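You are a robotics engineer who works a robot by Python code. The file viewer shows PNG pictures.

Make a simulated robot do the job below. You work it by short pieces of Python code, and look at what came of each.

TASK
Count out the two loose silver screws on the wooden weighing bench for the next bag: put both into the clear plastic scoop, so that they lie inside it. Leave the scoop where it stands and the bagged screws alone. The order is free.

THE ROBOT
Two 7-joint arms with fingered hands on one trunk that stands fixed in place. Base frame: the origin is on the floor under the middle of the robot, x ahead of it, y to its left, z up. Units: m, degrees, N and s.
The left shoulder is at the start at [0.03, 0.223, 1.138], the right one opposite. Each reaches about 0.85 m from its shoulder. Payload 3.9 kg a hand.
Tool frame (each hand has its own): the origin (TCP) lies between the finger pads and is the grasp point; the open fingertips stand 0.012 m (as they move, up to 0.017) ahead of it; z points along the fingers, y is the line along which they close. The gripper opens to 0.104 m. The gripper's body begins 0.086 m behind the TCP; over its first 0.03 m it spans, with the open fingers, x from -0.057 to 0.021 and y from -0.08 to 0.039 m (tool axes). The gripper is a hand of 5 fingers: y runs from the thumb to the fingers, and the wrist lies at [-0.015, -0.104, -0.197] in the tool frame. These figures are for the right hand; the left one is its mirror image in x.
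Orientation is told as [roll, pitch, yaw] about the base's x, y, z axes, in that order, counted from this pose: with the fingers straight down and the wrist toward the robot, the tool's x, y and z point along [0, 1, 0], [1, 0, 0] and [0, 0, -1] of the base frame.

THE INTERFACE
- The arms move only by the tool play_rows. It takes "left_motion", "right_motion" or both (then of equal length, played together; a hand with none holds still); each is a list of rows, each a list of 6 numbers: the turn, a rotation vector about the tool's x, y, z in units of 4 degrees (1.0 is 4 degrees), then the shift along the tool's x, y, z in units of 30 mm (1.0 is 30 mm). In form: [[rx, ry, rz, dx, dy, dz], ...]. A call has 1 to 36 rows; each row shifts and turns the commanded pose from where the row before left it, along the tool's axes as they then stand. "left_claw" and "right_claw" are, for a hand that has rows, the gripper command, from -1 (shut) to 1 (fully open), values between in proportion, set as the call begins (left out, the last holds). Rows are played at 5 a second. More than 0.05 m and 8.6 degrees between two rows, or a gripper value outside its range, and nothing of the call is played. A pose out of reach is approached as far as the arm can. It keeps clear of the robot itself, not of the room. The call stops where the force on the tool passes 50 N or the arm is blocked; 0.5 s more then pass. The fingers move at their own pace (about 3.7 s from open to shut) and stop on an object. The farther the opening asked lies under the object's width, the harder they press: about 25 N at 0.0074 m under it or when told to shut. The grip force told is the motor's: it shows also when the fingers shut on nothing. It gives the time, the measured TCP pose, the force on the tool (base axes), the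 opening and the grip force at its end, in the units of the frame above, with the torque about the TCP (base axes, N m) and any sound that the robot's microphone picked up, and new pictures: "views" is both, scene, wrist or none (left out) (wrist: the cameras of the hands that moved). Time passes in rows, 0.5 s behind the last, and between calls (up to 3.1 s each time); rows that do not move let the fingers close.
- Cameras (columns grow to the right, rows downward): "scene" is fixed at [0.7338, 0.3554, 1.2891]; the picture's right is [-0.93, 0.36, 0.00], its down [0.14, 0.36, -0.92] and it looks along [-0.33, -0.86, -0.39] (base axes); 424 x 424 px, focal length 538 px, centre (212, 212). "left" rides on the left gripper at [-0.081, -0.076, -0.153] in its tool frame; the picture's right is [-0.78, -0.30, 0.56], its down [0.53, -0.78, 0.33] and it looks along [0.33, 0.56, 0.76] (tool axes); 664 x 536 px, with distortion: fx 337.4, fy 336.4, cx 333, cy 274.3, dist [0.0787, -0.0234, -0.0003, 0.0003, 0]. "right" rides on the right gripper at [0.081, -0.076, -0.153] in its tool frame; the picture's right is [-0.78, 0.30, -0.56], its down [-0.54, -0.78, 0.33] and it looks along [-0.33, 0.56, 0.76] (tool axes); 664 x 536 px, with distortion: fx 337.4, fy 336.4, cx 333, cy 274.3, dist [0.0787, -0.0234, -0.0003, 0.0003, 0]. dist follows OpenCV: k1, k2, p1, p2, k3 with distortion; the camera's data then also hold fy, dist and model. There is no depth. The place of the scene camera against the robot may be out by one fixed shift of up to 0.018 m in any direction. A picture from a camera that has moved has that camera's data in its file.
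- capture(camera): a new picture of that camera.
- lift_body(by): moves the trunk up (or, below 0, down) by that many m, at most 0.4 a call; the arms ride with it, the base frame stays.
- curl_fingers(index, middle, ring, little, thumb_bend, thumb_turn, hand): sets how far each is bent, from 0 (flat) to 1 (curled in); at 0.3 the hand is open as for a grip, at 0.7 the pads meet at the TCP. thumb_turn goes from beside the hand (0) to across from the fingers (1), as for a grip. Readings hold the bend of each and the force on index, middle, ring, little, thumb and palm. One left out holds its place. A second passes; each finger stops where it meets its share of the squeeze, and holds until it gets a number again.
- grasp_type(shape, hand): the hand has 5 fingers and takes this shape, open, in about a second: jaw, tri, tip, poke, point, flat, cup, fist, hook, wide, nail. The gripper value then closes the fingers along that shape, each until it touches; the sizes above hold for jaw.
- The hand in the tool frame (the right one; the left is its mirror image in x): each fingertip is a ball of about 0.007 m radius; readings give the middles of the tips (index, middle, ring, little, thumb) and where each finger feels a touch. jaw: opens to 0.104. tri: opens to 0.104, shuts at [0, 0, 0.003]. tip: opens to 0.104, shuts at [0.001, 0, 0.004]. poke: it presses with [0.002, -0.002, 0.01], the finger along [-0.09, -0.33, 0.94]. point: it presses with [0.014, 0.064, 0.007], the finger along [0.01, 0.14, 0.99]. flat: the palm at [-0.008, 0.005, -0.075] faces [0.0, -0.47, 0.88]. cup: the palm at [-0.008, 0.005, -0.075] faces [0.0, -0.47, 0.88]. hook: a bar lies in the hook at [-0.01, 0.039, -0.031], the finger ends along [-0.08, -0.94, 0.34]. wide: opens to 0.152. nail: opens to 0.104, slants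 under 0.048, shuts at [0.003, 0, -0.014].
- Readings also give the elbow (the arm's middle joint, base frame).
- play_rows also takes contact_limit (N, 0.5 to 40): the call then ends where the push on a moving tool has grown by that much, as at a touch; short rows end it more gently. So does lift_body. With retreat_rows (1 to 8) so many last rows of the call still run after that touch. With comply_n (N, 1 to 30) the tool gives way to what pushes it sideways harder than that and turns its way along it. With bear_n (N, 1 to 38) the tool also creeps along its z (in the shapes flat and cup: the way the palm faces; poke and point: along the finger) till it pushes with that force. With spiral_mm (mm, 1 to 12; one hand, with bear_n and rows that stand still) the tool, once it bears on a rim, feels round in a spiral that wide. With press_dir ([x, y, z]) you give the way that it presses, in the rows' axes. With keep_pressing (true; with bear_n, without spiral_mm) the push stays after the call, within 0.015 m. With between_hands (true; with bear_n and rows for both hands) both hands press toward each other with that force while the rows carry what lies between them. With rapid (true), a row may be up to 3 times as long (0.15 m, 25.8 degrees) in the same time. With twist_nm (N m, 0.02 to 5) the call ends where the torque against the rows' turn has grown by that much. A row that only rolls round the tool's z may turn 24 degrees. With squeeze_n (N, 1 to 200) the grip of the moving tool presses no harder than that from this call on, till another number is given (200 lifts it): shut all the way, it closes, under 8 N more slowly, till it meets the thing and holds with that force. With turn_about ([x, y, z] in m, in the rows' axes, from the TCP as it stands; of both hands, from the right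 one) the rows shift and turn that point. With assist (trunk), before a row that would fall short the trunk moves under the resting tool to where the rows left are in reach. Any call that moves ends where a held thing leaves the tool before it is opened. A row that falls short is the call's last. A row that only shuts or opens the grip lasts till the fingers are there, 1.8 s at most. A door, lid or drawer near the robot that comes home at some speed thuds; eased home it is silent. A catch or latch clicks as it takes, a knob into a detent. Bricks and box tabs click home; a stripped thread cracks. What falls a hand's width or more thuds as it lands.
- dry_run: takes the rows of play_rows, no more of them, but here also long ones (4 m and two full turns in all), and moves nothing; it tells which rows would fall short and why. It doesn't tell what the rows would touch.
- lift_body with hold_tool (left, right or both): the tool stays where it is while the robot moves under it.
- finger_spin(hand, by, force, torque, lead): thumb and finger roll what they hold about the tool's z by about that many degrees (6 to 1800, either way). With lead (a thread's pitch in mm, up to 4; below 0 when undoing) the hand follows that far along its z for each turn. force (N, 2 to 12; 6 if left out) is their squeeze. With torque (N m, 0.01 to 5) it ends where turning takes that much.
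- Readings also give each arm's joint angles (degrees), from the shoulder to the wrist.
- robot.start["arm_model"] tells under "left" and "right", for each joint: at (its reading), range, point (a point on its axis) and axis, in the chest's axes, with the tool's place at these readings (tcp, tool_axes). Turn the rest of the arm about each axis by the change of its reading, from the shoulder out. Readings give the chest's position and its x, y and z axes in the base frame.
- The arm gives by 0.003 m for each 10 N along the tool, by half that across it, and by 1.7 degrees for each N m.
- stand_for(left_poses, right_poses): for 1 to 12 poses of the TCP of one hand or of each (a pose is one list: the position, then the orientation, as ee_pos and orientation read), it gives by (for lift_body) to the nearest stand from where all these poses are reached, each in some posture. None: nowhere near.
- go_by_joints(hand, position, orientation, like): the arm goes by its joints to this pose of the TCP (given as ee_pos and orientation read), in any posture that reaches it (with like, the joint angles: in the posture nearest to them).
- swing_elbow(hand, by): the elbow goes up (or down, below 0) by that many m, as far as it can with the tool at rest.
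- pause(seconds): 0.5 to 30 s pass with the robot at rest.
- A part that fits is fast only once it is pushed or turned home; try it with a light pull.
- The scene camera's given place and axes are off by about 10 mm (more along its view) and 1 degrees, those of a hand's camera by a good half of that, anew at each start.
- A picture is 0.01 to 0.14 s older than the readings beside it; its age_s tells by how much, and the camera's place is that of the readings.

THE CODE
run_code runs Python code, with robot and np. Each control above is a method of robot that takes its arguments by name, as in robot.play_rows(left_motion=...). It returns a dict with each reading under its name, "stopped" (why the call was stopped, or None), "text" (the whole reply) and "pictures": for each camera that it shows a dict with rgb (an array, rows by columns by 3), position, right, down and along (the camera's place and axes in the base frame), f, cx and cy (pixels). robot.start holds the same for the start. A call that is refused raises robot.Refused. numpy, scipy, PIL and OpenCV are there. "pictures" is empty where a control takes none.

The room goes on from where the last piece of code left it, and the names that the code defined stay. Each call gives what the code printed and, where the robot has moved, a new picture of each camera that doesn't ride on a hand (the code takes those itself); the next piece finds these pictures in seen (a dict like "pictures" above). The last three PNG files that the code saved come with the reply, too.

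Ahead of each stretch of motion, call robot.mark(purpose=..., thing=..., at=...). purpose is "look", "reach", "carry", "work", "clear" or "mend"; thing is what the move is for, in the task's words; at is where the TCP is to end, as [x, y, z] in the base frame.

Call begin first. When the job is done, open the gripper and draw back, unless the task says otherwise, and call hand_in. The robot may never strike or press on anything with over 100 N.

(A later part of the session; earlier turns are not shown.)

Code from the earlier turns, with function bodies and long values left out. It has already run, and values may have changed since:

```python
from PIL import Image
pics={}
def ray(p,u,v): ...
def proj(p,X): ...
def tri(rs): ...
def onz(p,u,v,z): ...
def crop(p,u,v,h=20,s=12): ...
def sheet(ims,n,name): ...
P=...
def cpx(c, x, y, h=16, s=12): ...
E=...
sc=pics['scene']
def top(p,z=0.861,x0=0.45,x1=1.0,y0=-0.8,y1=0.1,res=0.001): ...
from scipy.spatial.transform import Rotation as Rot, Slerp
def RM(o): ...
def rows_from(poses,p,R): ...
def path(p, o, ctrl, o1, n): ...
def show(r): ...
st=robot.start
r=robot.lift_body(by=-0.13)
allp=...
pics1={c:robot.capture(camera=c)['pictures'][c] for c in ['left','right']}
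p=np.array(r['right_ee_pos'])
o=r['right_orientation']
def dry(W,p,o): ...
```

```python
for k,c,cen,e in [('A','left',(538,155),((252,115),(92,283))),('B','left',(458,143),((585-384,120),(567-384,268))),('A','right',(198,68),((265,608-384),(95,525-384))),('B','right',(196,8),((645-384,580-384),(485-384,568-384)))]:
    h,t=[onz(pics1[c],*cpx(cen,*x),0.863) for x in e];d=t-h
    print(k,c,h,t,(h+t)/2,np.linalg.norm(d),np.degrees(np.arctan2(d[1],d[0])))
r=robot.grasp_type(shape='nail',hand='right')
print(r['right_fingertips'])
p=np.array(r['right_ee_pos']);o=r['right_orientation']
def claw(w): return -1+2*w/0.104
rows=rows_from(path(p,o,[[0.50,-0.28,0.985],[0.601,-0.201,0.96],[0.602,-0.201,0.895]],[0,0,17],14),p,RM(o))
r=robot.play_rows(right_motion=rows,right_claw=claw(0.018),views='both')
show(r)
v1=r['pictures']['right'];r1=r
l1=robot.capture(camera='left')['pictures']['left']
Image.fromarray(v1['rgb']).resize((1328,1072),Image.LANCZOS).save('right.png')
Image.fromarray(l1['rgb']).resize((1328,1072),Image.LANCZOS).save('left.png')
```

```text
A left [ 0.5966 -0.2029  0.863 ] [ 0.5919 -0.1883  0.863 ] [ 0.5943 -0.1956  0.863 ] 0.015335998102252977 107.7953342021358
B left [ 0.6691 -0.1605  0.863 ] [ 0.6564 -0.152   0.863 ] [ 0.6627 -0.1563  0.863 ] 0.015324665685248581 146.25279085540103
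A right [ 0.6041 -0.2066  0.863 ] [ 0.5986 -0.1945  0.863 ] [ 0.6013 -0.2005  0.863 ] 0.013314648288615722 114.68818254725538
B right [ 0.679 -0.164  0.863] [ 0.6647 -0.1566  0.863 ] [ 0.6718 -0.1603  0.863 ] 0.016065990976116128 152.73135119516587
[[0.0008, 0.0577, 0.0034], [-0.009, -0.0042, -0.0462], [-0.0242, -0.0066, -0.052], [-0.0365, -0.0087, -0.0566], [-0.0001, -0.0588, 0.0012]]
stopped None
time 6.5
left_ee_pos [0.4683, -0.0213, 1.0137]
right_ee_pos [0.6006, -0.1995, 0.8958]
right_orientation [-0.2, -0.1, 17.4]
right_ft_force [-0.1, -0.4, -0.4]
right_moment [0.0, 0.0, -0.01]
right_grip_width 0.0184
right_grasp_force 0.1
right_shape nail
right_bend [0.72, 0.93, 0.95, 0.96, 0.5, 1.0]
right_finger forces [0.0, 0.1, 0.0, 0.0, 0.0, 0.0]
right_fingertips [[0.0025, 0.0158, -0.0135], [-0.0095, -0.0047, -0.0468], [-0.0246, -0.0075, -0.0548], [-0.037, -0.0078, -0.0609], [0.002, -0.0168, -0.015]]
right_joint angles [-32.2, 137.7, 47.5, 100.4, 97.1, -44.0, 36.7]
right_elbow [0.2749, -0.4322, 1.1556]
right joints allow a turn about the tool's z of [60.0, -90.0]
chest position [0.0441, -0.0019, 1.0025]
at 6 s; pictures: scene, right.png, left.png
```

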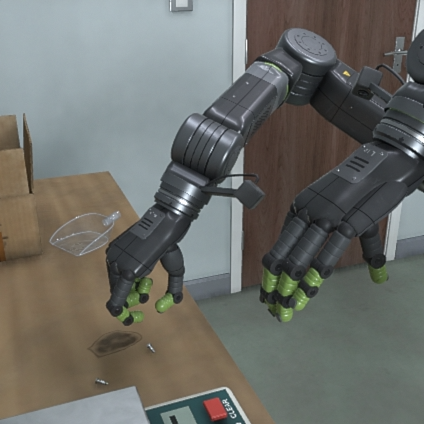

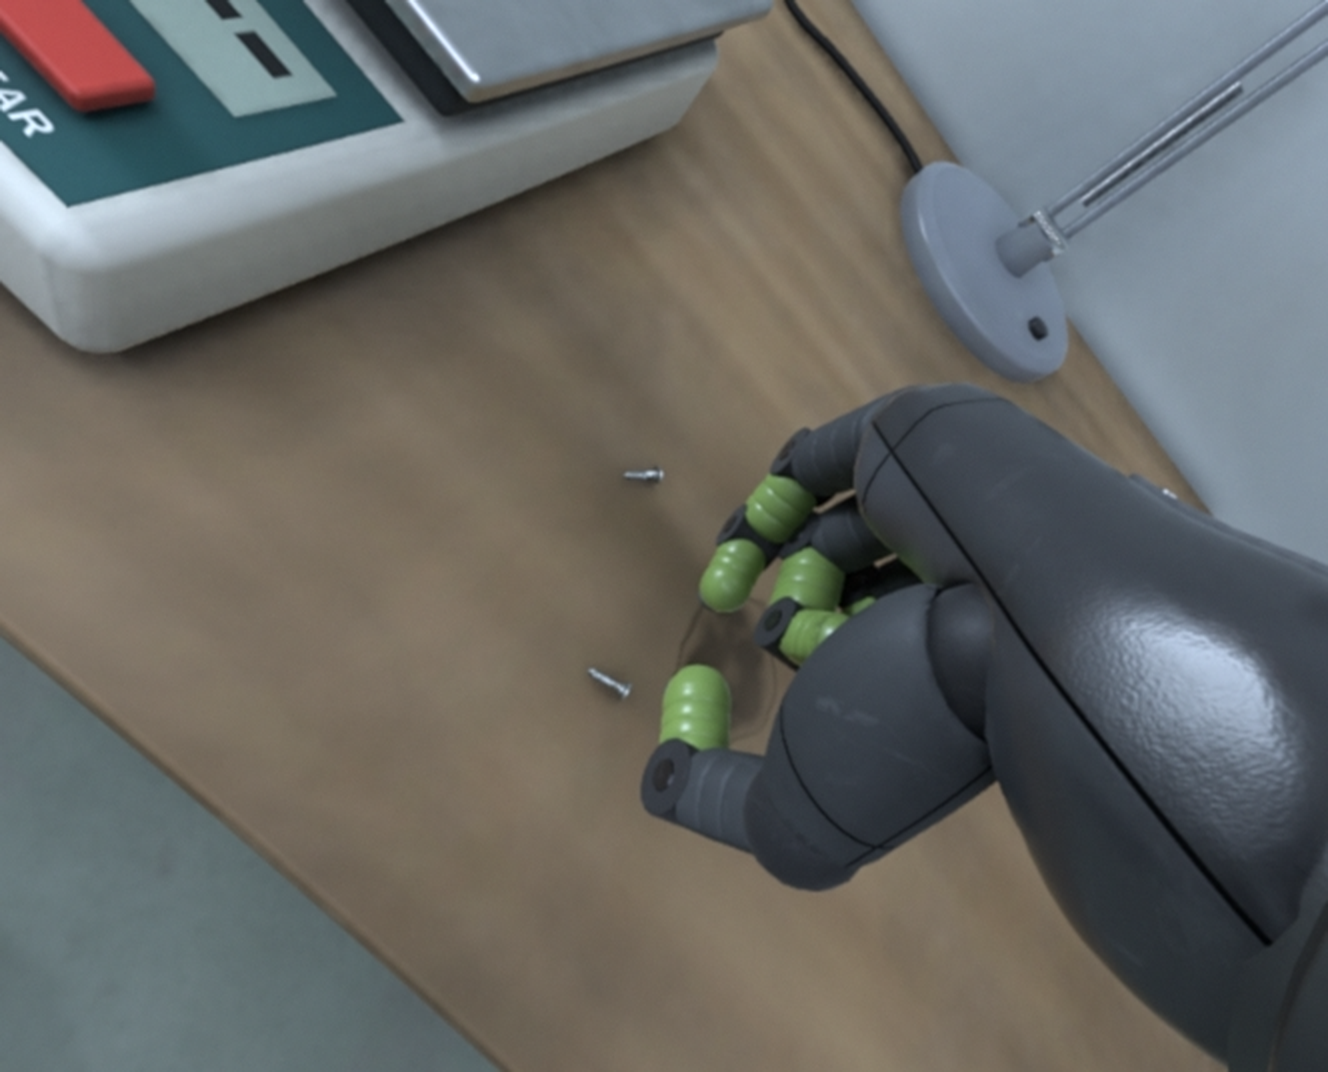

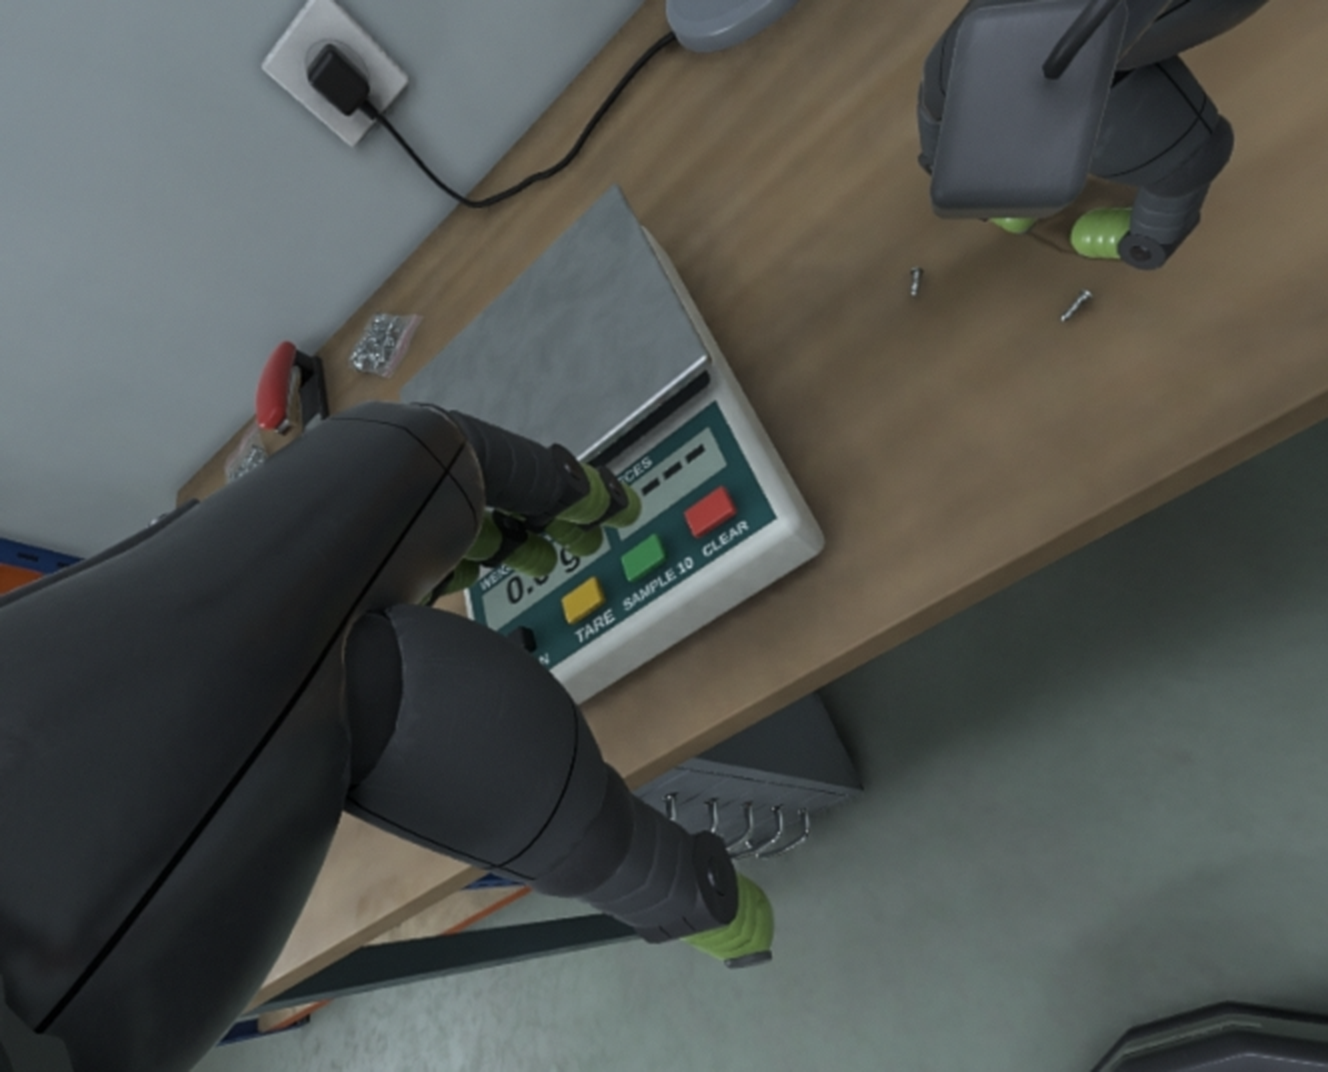

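```python
from PIL import ImageDraw
def tipsw(r,h='right'):
    return np.array(r[h+'_ee_pos'])+np.array(r[h+'_fingertips'])@RM(r[h+'_orientation']).T
def cropo(p,u,v,h,s,pts):
    im=crop(p,u,v,h,s);d=ImageDraw.Draw(im)
    for X,rad in pts:
        a=proj(p,X);rr=rad*p['f']/((X-p['position'])@p['along'])*s
        x=(a[0]+0.5-(round(u)-h))*s;y=(a[1]+0.5-(round(v)-h))*s
        d.ellipse((x-rr,y-rr,x+rr,y+rr),outline='red')
    return im
rr=robot.capture(camera='right');v1=rr['pictures']['right'];print(rr.keys())
print(v1['position'],r1['pictures']['right']['position'])
s1=robot.capture(camera='scene')['pictures']['scene']
T=tipsw(r1);pts=[(T[0],.007),(T[4],.007),(np.array([0.602,-0.2,0.863]),.002)]
sheet([cropo(v1,335,320,50,8,pts),cropo(s1,148,322,40,10,pts),cropo(l1,530,130,40,10,pts),crop(v1,322,238,20,20)],2,'z.png')
```

```text
dict_keys(['stopped', 'text', 'taken', 'pictures'])
[ 0.5025 -0.1459  1.0487] [ 0.5025 -0.1459  1.0487]
at 6 s; pictures: z.png
```

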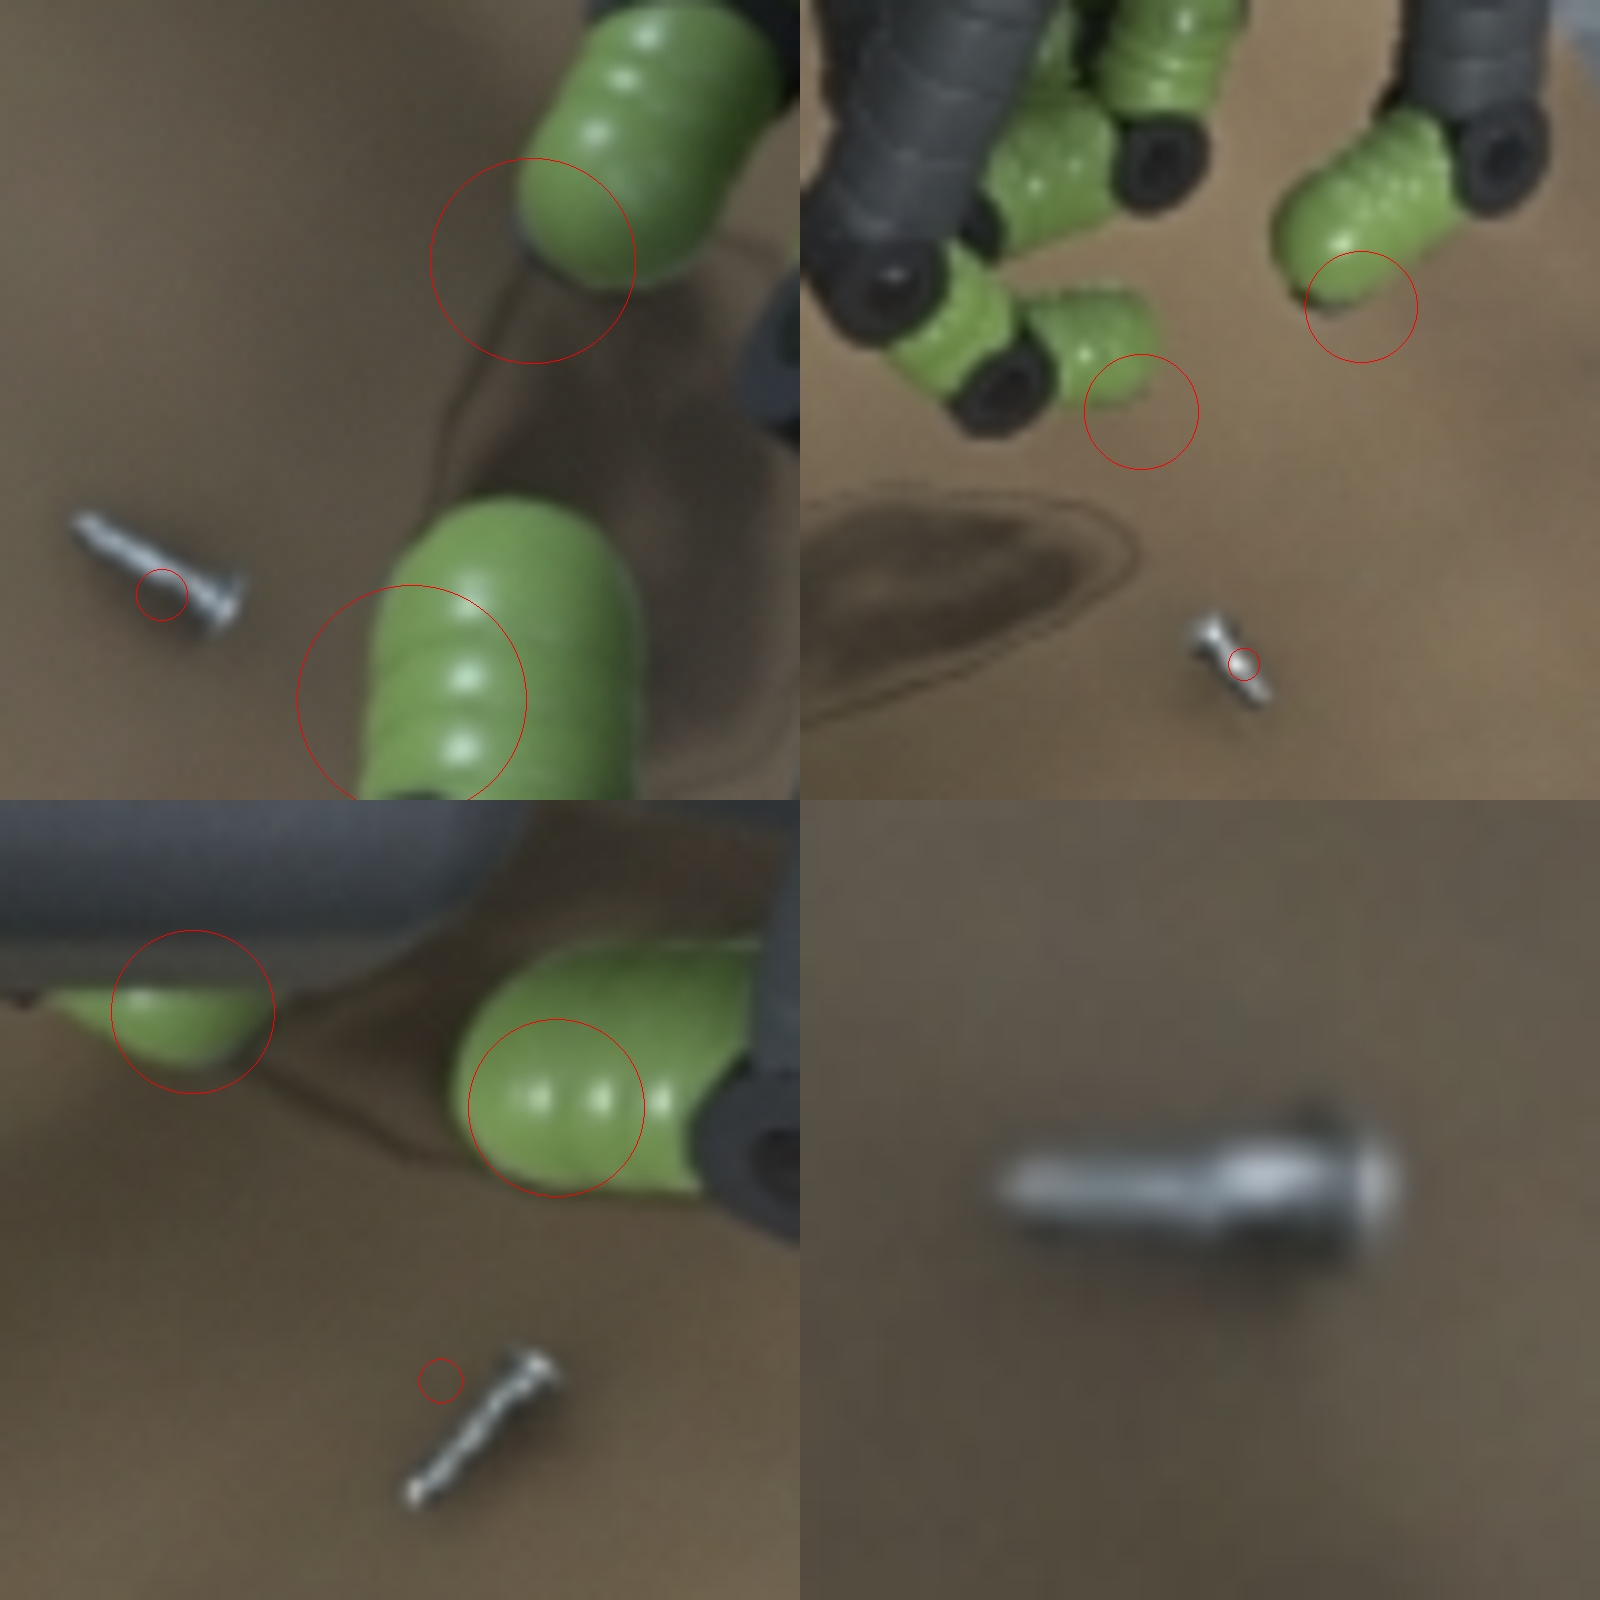

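```python
ra={'left_ee_pos':[0.4675,-0.021,1.0151],'left_orientation':[0,0,0],'left_fingertips':st['left_fingertips'],'right_ee_pos':[0.3611,-0.382,0.9826],'right_orientation':[0,0.1,-0.1],'right_fingertips':st['right_fingertips']}
TL0=tipsw(st,'left');TR0=tipsw(st,'right');TL1=tipsw(r1,'left')
f=lambda T:[(t,.007) for t in T]
sheet([cropo(pics['right'],380,255,40,6,f(TR0)),cropo(pics['right'],310,440,40,6,f(TR0)),cropo(pics['left'],290,265,40,6,f(TL0)),cropo(pics['left'],365,455,40,6,f(TL0)),cropo(sc,290,155,40,6,f(TL0)),cropo(sc,384,140,40,6,f(TL0)),cropo(s1,285,295,40,6,f(TL1)),cropo(s1,380,265,40,6,f(TL1)),cropo(sc,230,95,40,6,f(TR0))],3,'z.png')
```

```text
at 6 s; pictures: z.png
```

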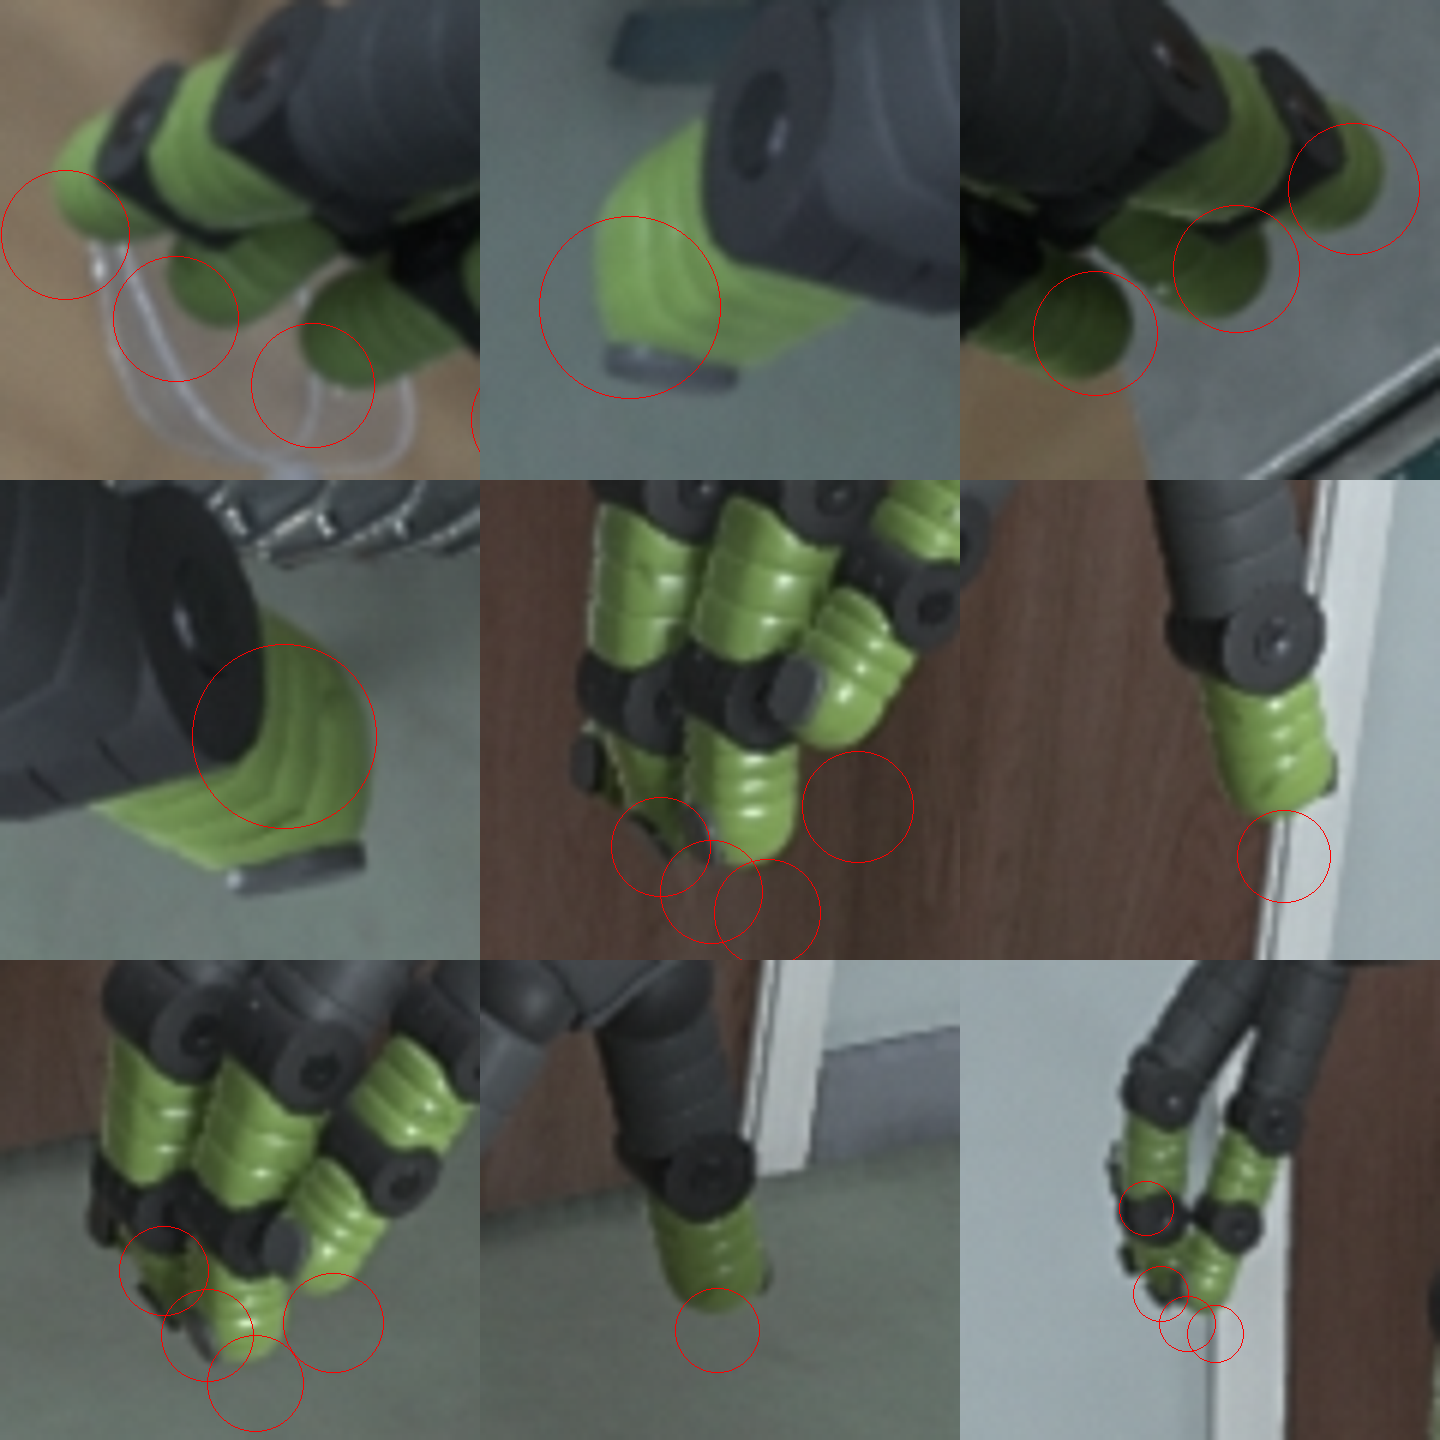

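```python
from scipy.optimize import least_squares
def fix(p,x):
    A=np.array([p['right'],p['down'],p['along']]).T
    q=dict(p);q['position']=p['position']+A@x[:3]
    A2=A@Rot.from_rotvec(x[3:]).as_matrix()
    q['right'],q['down'],q['along']=A2.T
    return q
CI={'scene':0,'left':1,'right':2}
obs=[] # cam,pic,name or point,uv,sigma
for k in E:
    for c in E[k]:
        for n,e in zip('ht',E[k][c]): obs.append((c,pics[c],k+n,cpx(P[k][c],*e),0.8))
for k,c,cen,e in [('A','left',(538,155),((252,115),(92,283))),('B','left',(458,143),((585-384,120),(567-384,268))),('A','right',(198,68),((265,612-384),(95,525-384))),('B','right',(196,8),((645-384,583-384),(485-384,568-384)))]:
    for n,x in zip('ht',e): obs.append((c,pics1[c],k+n,cpx(cen,*x),1.0))
obs+=[('right',v1,'Ah',cpx((335,320),228,606,50,8),1),('right',v1,'At',cpx((335,320),78,520,50,8),1),
('right',v1,'Bh',cpx((322,238),570,388,20,20),1),('right',v1,'Bt',cpx((322,238),210,385,20,20),1),
('left',l1,'Ah',cpx((530,130),540,565,40,10),1),('left',l1,'At',cpx((530,130),410,698,40,10),1)]
# scale corners
obs+=[('scene',sc,'pan',(406/3-.5,1160/3-.5),1.5),('left',pics['left'],'pan',(809/2-.5,466/2-.5),1.5),('left',l1,'pan',(708/2-.5,358/2-.5),1.5),('right',v1,'pan',(474/2-.5,80/2-.5),3),
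('scene',sc,'pnl',(678/3-.5,1167/3-.5),1),('left',pics['left'],'pnl',(868/2-.5,596/2-.5),1),('left',l1,'pnl',(777/2-.5,517/2-.5),1),('right',v1,'pnl',(67/2-.5,207/2-.5),1.5),
('left',pics['left'],'pnl2',(812/2-.5,495/2-.5),1),('left',l1,'pnl2',(715/2-.5,400/2-.5),1),('right',v1,'pnl2',(403/2-.5,121/2-.5),1.5)]
tipobs=[('right',v1,T[0],cpx((335,320),618,190,50,8),1.5),('right',v1,T[4],cpx((335,320),507,628,50,8),1.5),
('scene',s1,T[0],cpx((148,322),300,347,40,10),1),('scene',s1,T[4],cpx((148,322),535,240,40,10),1),
('left',l1,T[4],cpx((530,130),565,275,40,10),1.5),('left',l1,T[0],cpx((530,130),185,185,40,10),1.5),
('right',pics['right'],TR0[0],cpx((380,255),118,178,40,6),2),('right',pics['right'],TR0[1],cpx((380,255),228,268,40,6),2),('right',pics['right'],TR0[2],cpx((380,255),362,328,40,6),2),
('left',pics['left'],TL0[0],cpx((290,265),1320-960,167,40,6),2),('left',pics['left'],TL0[1],cpx((290,265),1208-960,258,40,6),2),('left',pics['left'],TL0[2],cpx((290,265),1072-960,318,40,6),2),
('scene',sc,TL0[2],cpx((290,155),745-480,812-480,40,6),1.5),('scene',sc,TL0[3],cpx((290,155),830-480,695-480,40,6),1.5),('scene',sc,TL0[4],cpx((384,140),1275-960,762-480,40,6),1.5),
('scene',s1,TL1[2],cpx((285,295),237,1315-960,40,6),1.5),('scene',s1,TL1[3],cpx((285,295),315,1247-960,40,6),1.5),('scene',s1,TL1[4],cpx((380,265),715-480,1263-960,40,6),1.5),
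('scene',sc,TR0[0],cpx((230,95),1205-960,1283-960,40,6),1)]
def BA(obs):
    names=sorted({o[2] for o in obs if isinstance(o[2],str)})
    X0=np.concatenate([tri([ray(o[1],*o[3]) for o in obs if isinstance(o[2],str) and o[2]==n])[0] for n in names])
    sg=np.r_[[.008,.008,.012],[.012]*3,[.004]*3,[.007]*3,[.004]*3,[.007]*3]
    def res(x):
        out=list(x[:18]/sg)
        for c,p,n,uv,s in obs:
            X=x[18+3*names.index(n):][:3] if isinstance(n,str) else n
            out+=list((proj(fix(p,x[6*CI[c]:][:6]),X)-uv)/s)
        return np.array(out)
    S=least_squares(res,np.r_[np.zeros(18),X0],x_scale=0.01)
    cal={c:S.x[6*i:6*i+6] for c,i in CI.items()}
    pt={n:S.x[18+3*i:][:3] for i,n in enumerate(names)}
    print('rms',np.sqrt(np.mean(S.fun**2)),'max',np.abs(S.fun).max());print(cal)
    for k in 'AB':
        d=pt[k+'t']-pt[k+'h'];print(k,pt[k+'h'],pt[k+'t'],(pt[k+'h']+pt[k+'t'])/2,np.linalg.norm(d),np.degrees(np.arctan2(d[1],d[0])))
    return cal,pt,S
_=BA(obs)
cal,pt,S=BA(obs+tipobs)
print(S.fun[18:].reshape(-1,2).round(1).tolist());print(pt)
```

```text
rms 0.6169759354021541 max 1.998340795651302
{'scene': array([-0.0013,  0.0054, -0.0066, -0.0014, -0.0021,  0.0016]), 'left': array([-0.0017, -0.0033, -0.0011,  0.0011,  0.0005, -0.0003]), 'right': array([-0.0007,  0.0007,  0.0015, -0.0093,  0.0023, -0.0001])}
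A [ 0.608  -0.2092  0.8546] [ 0.6049 -0.1953  0.8522] [ 0.6064 -0.2023  0.8534] 0.014447105939036939 102.76854616411211
B [ 0.6847 -0.1657  0.8532] [ 0.6727 -0.1568  0.8512] [ 0.6787 -0.1612  0.8522] 0.015067833746568959 143.36819862356927
rms 0.6649182522325633 max 2.1671888690860897
{'scene': array([ 0.0067,  0.0133,  0.0091,  0.0032, -0.0051,  0.0057]), 'left': array([ 0.0018,  0.0004,  0.0019, -0.0037,  0.0011, -0.0016]), 'right': array([-0.0061,  0.0035,  0.0008, -0.0089,  0.0016, -0.0003])}
A [ 0.6015 -0.2066  0.8538] [ 0.5983 -0.1929  0.8515] [ 0.5999 -0.1997  0.8526] 0.014254525915551994 102.98463958785123
B [ 0.6764 -0.1635  0.853 ] [ 0.6646 -0.1547  0.851 ] [ 0.6705 -0.1591  0.852 ] 0.014804231053333172 143.31410517610658
[[0.3, 0.1], [-0.1, -0.0], [-0.1, 1.4], [-0.4, 1.3], [0.8, 0.4], [0.6, 0.8], [-0.2, 0.3], [-0.5, 0.2], [0.4, 0.2], [0.2, 0.4], [-0.2, 0.2], [-0.3, 0.1], [0.8, -1.7], [1.3, -2.2], [0.7, -1.9], [0.5, -1.4], [0.7, -0.4], [-0.0, -0.5], [-0.2, -0.4], [-0.6, -0.3], [-0.2, 0.5], [-0.1, 0.3], [-1.2, -0.4], [-0.5, 0.1], [-1.9, 1.0], [-1.8, 1.2], [0.2, 0.1], [0.1, 0.3], [-0.5, -0.2], [0.3, 0.3], [-0.0, 0.1], [1.1, 0.0], [-0.5, 0.3], [0.2, -0.3], [0.0, 0.4], [-0.1, -0.1], [0.2, -0.0], [0.1, -0.3], [0.1, -0.8], [1.0, -0.9], [-0.1, -0.6], [-1.1, 0.4], [-0.1, -0.1], [0.1, 0.5], [0.0, 0.1], [0.3, 0.7], [1.2, 0.8], [0.7, -0.1], [0.2, 0.3], [-0.3, 0.2], [0.2, 0.5], [0.1, 0.3], [0.2, -0.2], [0.1, 0.1], [-0.0, -0.1], [-0.5, 0.1]]
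{'Ah': array([ 0.6015, -0.2066,  0.8538]), 'At': array([ 0.5983, -0.1929,  0.8515]), 'Bh': array([ 0.6764, -0.1635,  0.853 ]), 'Bt': array([ 0.6646, -0.1547,  0.851 ]), 'pan': array([ 0.6507, -0.0557,  0.9224]), 'pnl': array([ 0.5617, -0.0454,  0.8998]), 'pnl2': array([ 0.6453, -0.0448,  0.9   ])}
at 6 s; pictures: none, as the robot has not moved
```

```python
def cur(r): return np.array(r['right_ee_pos']),list(r['right_orientation'])
cp,co=np.array([0.602,-0.201,0.895]),[0,0,17]
p,o=cur(r)
d=robot.dry_run(right_motion=[[0,0,0,0,0,0]]);print(d['text'],tipsw(r))
rows=rows_from(path(p,o,[[0.601,-0.202,0.875],[0.601,-0.202,0.850]],[0,0,13],6),p,RM(o))
print(robot.dry_run(right_motion=rows)['text'])
```

```text
every row is in reach
right fingertips at the last pose, as now bent (base frame): [[0.614, -0.192, 0.91], [0.598, -0.21, 0.943], [0.6, -0.226, 0.951], [0.602, -0.238, 0.957], [0.582, -0.203, 0.911]] [[ 0.6149 -0.1924  0.9093]
 [ 0.5988 -0.2098  0.9426]
 [ 0.6007 -0.2251  0.9507]
 [ 0.6041 -0.237   0.9568]
 [ 0.5839 -0.2026  0.9108]]
every row is in reach
right fingertips at the last pose, as now bent (base frame): [[0.614, -0.196, 0.864], [0.598, -0.212, 0.897], [0.598, -0.228, 0.905], [0.6, -0.24, 0.911], [0.582, -0.204, 0.865]]
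at 6 s; pictures: scene
```

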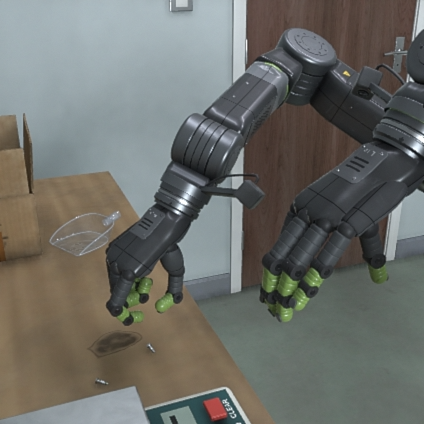

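```python
rows=rows_from(path(p,o,[[0.6015,-0.2018,0.875],[0.6015,-0.2018,0.849]],[0,0,13],6),p,RM(o))
r=robot.play_rows(right_motion=rows,contact_limit=3)
show(r)
def look(r,X,name='z.png'):
    T=tipsw(r);pts=[(T[0],.007),(T[4],.007),(X,.002)]
    V={c:robot.capture(camera=c)['pictures'][c] for c in ['right','scene','left']}
    ims=[]
    for c,h,s in [('right',50,7),('scene',35,10),('left',35,10)]:
        q=fix(V[c],cal[c]);ims.append(cropo(q,*proj(q,X),h,s,pts))
    ims.append(Image.fromarray(V['right']['rgb']))
    sheet(ims,2,name);return V
cA=(pt['Ah']+pt['At'])/2
V2=look(r,cA);r2=r;print((tipsw(r)[0]+tipsw(r)[4])/2)
```

```text
stopped None
time 9.0
left_ee_pos [0.4684, -0.0214, 1.0137]
right_ee_pos [0.601, -0.2029, 0.846]
right_orientation [0.3, 0.1, 13.1]
right_ft_force [0.4, 0.3, 0.9]
right_moment [0.01, -0.01, 0.02]
right_grip_width 0.0184
right_grasp_force 0.1
right_shape nail
right_bend [0.72, 0.93, 0.95, 0.96, 0.5, 1.0]
right_finger forces [0.1, 0.0, 0.0, 0.1, 0.0, 0.0]
right_fingertips [[0.0025, 0.0158, -0.0135], [-0.0095, -0.0047, -0.0468], [-0.0246, -0.0075, -0.0548], [-0.037, -0.0078, -0.0609], [0.002, -0.0168, -0.015]]
right_joint angles [-36.7, 137.4, 46.5, 103.3, 86.1, -42.1, 49.4]
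right_elbow [0.2854, -0.4331, 1.1359]
right joints allow a turn about the tool's z of [60.0, -90.0]
chest position [0.0455, -0.0, 1.0006]
[ 0.6    -0.2009  0.8603]
at 9 s; pictures: scene, z.png
```

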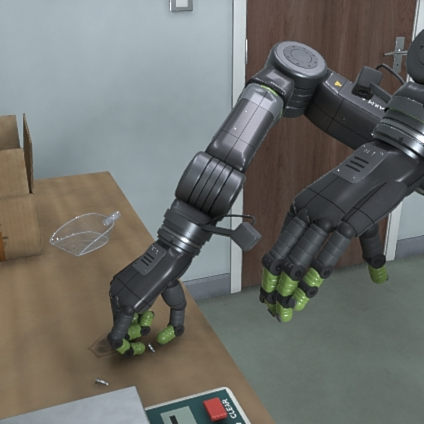

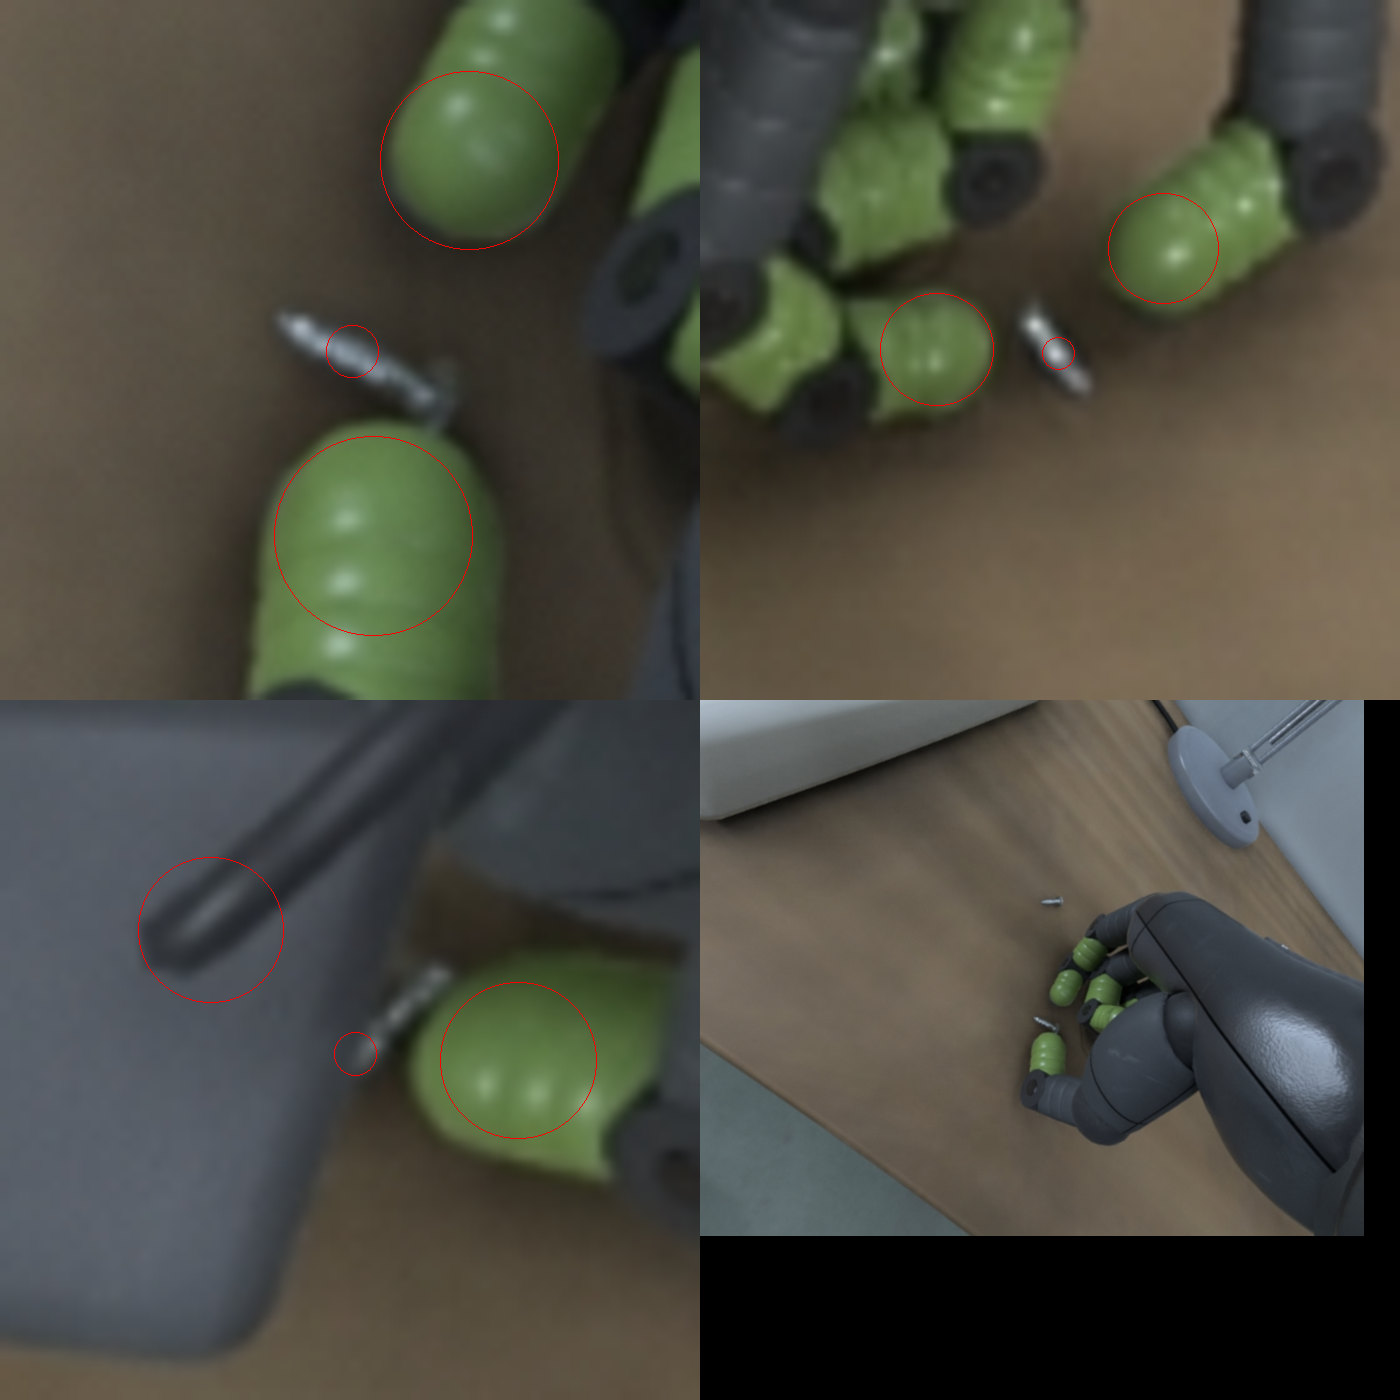

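```python
Z=[0,0,0,0,0,0]
def brief(r): print({k.replace('right_',''):r[k] for k in r if k in('stopped','time','right_ee_pos','right_orientation','right_ft_force','right_grip_width','right_grasp_force','right_finger forces') or 'touch' in k or 'sound' in k or 'heard' in k})
r=robot.play_rows(right_motion=[Z]*3,bear_n=3);brief(r)
r=robot.play_rows(right_motion=[Z]*6,right_claw=-1,squeeze_n=5,bear_n=3);brief(r);print(r['text'])
V3=look(r,cA)
```

```text
{'stopped': None, 'time': 10.1, 'ee_pos': [0.6006, -0.2031, 0.8441], 'orientation': [0.3, 0.1, 13.1], 'ft_force': [0.5, 0.1, -0.1], 'grip_width': 0.0184, 'grasp_force': 0.0, 'finger forces': [0.0, 0.0, 0.0, 0.0, 0.0, 0.0]}
{'stopped': None, 'time': 12.4, 'ee_pos': [0.6017, -0.203, 0.844], 'orientation': [0.4, -0.1, 13.0], 'ft_force': [1.0, 0.5, 3.2], 'grip_width': 0.0, 'grasp_force': 5.2, 'finger forces': [6.9, 0.0, 0.0, 0.0, 5.2, 0.1], 'touch': [[0.0027, 0.0022, -0.0081], None, None, None, [0.0012, -0.0047, -0.0086]]}
time: 12.4
left_ee_pos: [0.4685, -0.0213, 1.0136]
left_orientation: [0.0, 0.1, 0.0]
left_ft_force: [0.7, -0.3, 0.0]
left_mean force: [-0.1, 0.08, -0.01]
left_moment: [-0.02, 0.0, 0.02]
left_grip_width: 0.1036
left_grasp_force: 0.0
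left_shape: jaw
left_bend: [0.3, 0.3, 0.3, 0.3, 0.3, 0.97]
left_finger forces: [0.0, 0.1, 0.1, 0.0, 0.1, 0.0]
left_fingertips: [[-0.0065, 0.0576, 0.0026], [0.0108, 0.0589, 0.0034], [0.0288, 0.0606, 0.0001], [0.0434, 0.0572, -0.0186], [0.0002, -0.0588, 0.0022]]
left_joint angles: [119.0, 10.7, -63.1, 103.1, 71.4, -115.5, 83.0]
left_elbow: [0.3934, 0.2682, 1.0823]
right_ee_pos: [0.6017, -0.203, 0.844]
right_orientation: [0.4, -0.1, 13.0]
right_ft_force: [1.0, 0.5, 3.2]
right_mean force: [0.61, 0.35, 2.41]
right_moment: [0.03, -0.03, -0.01]
right_grip_width: 0.0
right_grasp_force: 5.2
right_shape: nail
right_bend: [0.76, 0.98, 1.0, 1.0, 0.5, 1.0]
right_finger forces: [6.9, 0.0, 0.0, 0.0, 5.2, 0.1]
right_fingertips: [[0.0035, 0.0047, -0.0145], [-0.0075, -0.0033, -0.0549], [-0.0255, -0.0064, -0.0621], [-0.0365, -0.0086, -0.0675], [0.0024, -0.0083, -0.0162]]
right_touch: [[0.0027, 0.0022, -0.0081], -, -, -, [0.0012, -0.0047, -0.0086]]
right_joint angles: [-37.1, 137.4, 46.3, 103.3, 85.3, -41.5, 50.0]
right_elbow: [0.2878, -0.4347, 1.1376]
right joints allow a turn about the tool's z of: [60.0, -90.0]
trunk travel left (down, up): [-0.125, 0.266]
chest position: [0.0454, 0.0002, 1.0006]
chest axes: [[0.9675, 0.0003, -0.253], [0.0, 1.0, 0.001], [0.253, -0.0009, 0.9675]]
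at 12 s; pictures: scene, z.png
```

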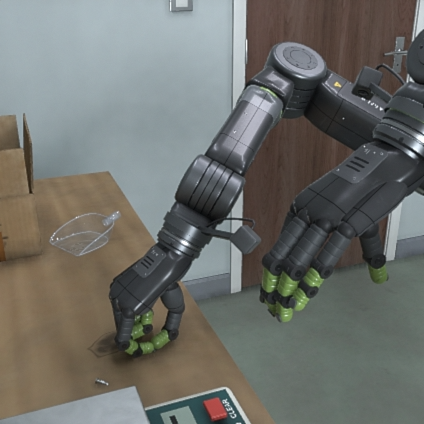

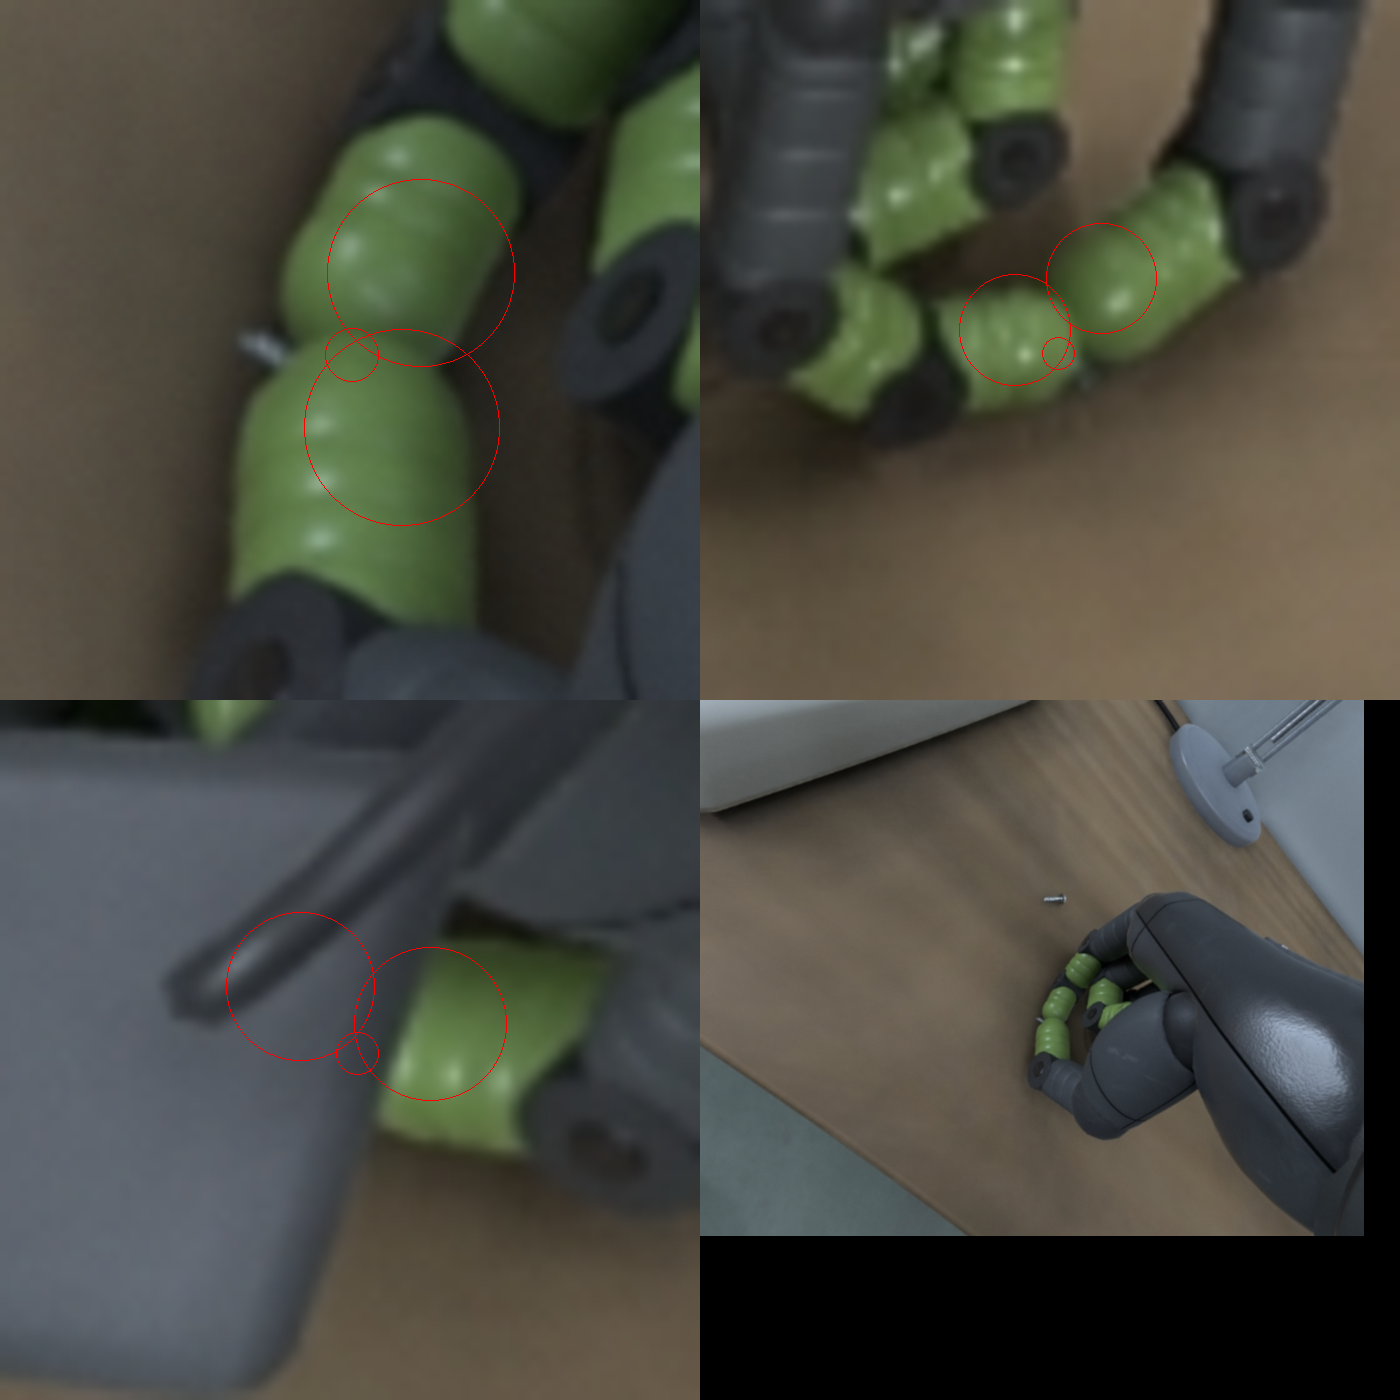

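```python
scf=fix(sc,cal['scene']);rf=fix(pics['right'],cal['right'])
for n,(x,y) in dict(lipfar=(95,447),lipnear=(305,543),b1=(250,375),b2=(390,348),b3=(490,368),b4=(545,412),b5=(490,465),b6=(400,508)).items():
    print(n,onz(scf,*cpx((85,233),x,y,45,8),0.852))
for n,(x,y) in dict(a=(900,170),b=(960,320),c=(1020,410),d=(1090,450),e=(1150,400),f=(1160,340),g=(1140,235)).items():
    print(n,onz(rf,*cpx((383,280),x-720,y,45,8),0.852))
print('handle end',tri([ray(scf,*cpx((85,233),632,208,45,8)),ray(rf,*cpx((383,280),1175-720,620,45,8))]))
print('handle root',tri([ray(scf,*cpx((85,233),515,280,45,8)),ray(rf,*cpx((383,280),1120-720,470,45,8))]))
print('box corner',onz(scf,125/3,762/3,.85))
print(tri([ray(scf,96/3,435/3),ray(fix(pics1['right'],cal['right']),1241-664,106)]))
robot.mark(purpose="carry",thing="first loose silver screw, into the clear plastic scoop",at=[0.628,-0.555,0.855])
r=robot.play_rows(right_motion=[[0,0,0,0,0,-0.008/0.03]]*5);brief(r)
T=tipsw(r);V4=look(r,(T[0]+T[4])/2-[0,0,.006])
```

```text
lipfar [ 0.6877 -0.5611  0.852 ]
lipnear [ 0.6505 -0.4958  0.852 ]
b1 [ 0.6503 -0.5872  0.852 ]
b2 [ 0.6176 -0.5902  0.852 ]
b3 [ 0.5977 -0.5703  0.852 ]
b4 [ 0.5903 -0.5417  0.852 ]
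b5 [ 0.6069 -0.519   0.852 ]
b6 [ 0.6289 -0.505   0.852 ]
a [ 0.6374 -0.5148  0.852 ]
b [ 0.6131 -0.5401  0.852 ]
c [ 0.6025 -0.5607  0.852 ]
d [ 0.6045 -0.5807  0.852 ]
e [ 0.626  -0.5927  0.852 ]
f [ 0.6421 -0.5913  0.852 ]
g [ 0.6643 -0.5788  0.852 ]
handle end (array([ 0.5587, -0.5911,  0.879 ]), [0.001077797051457696, 0.0010777970514578574])
handle root (array([ 0.5894, -0.5758,  0.8709]), [0.0002469335717673362, 0.0002469335717672858])
box corner [ 0.7074 -0.5283  0.85  ]
(array([ 0.6984, -0.5291,  1.046 ]), [0.002898211496662191, 0.0028982114966618227])
{'stopped': None, 'time': 14.4, 'ee_pos': [0.6004, -0.2022, 0.8832], 'orientation': [0.4, 0.2, 13.0], 'ft_force': [-0.3, -0.1, -0.1], 'grip_width': 0.0, 'grasp_force': 5.1, 'finger forces': [4.1, 0.1, 0.1, 0.0, 4.4, 0.0], 'touch': [[0.0024, -0.0019, -0.0088], None, None, None, [0.0033, -0.0021, -0.0098]]}
at 14 s; pictures: scene, z.png
```

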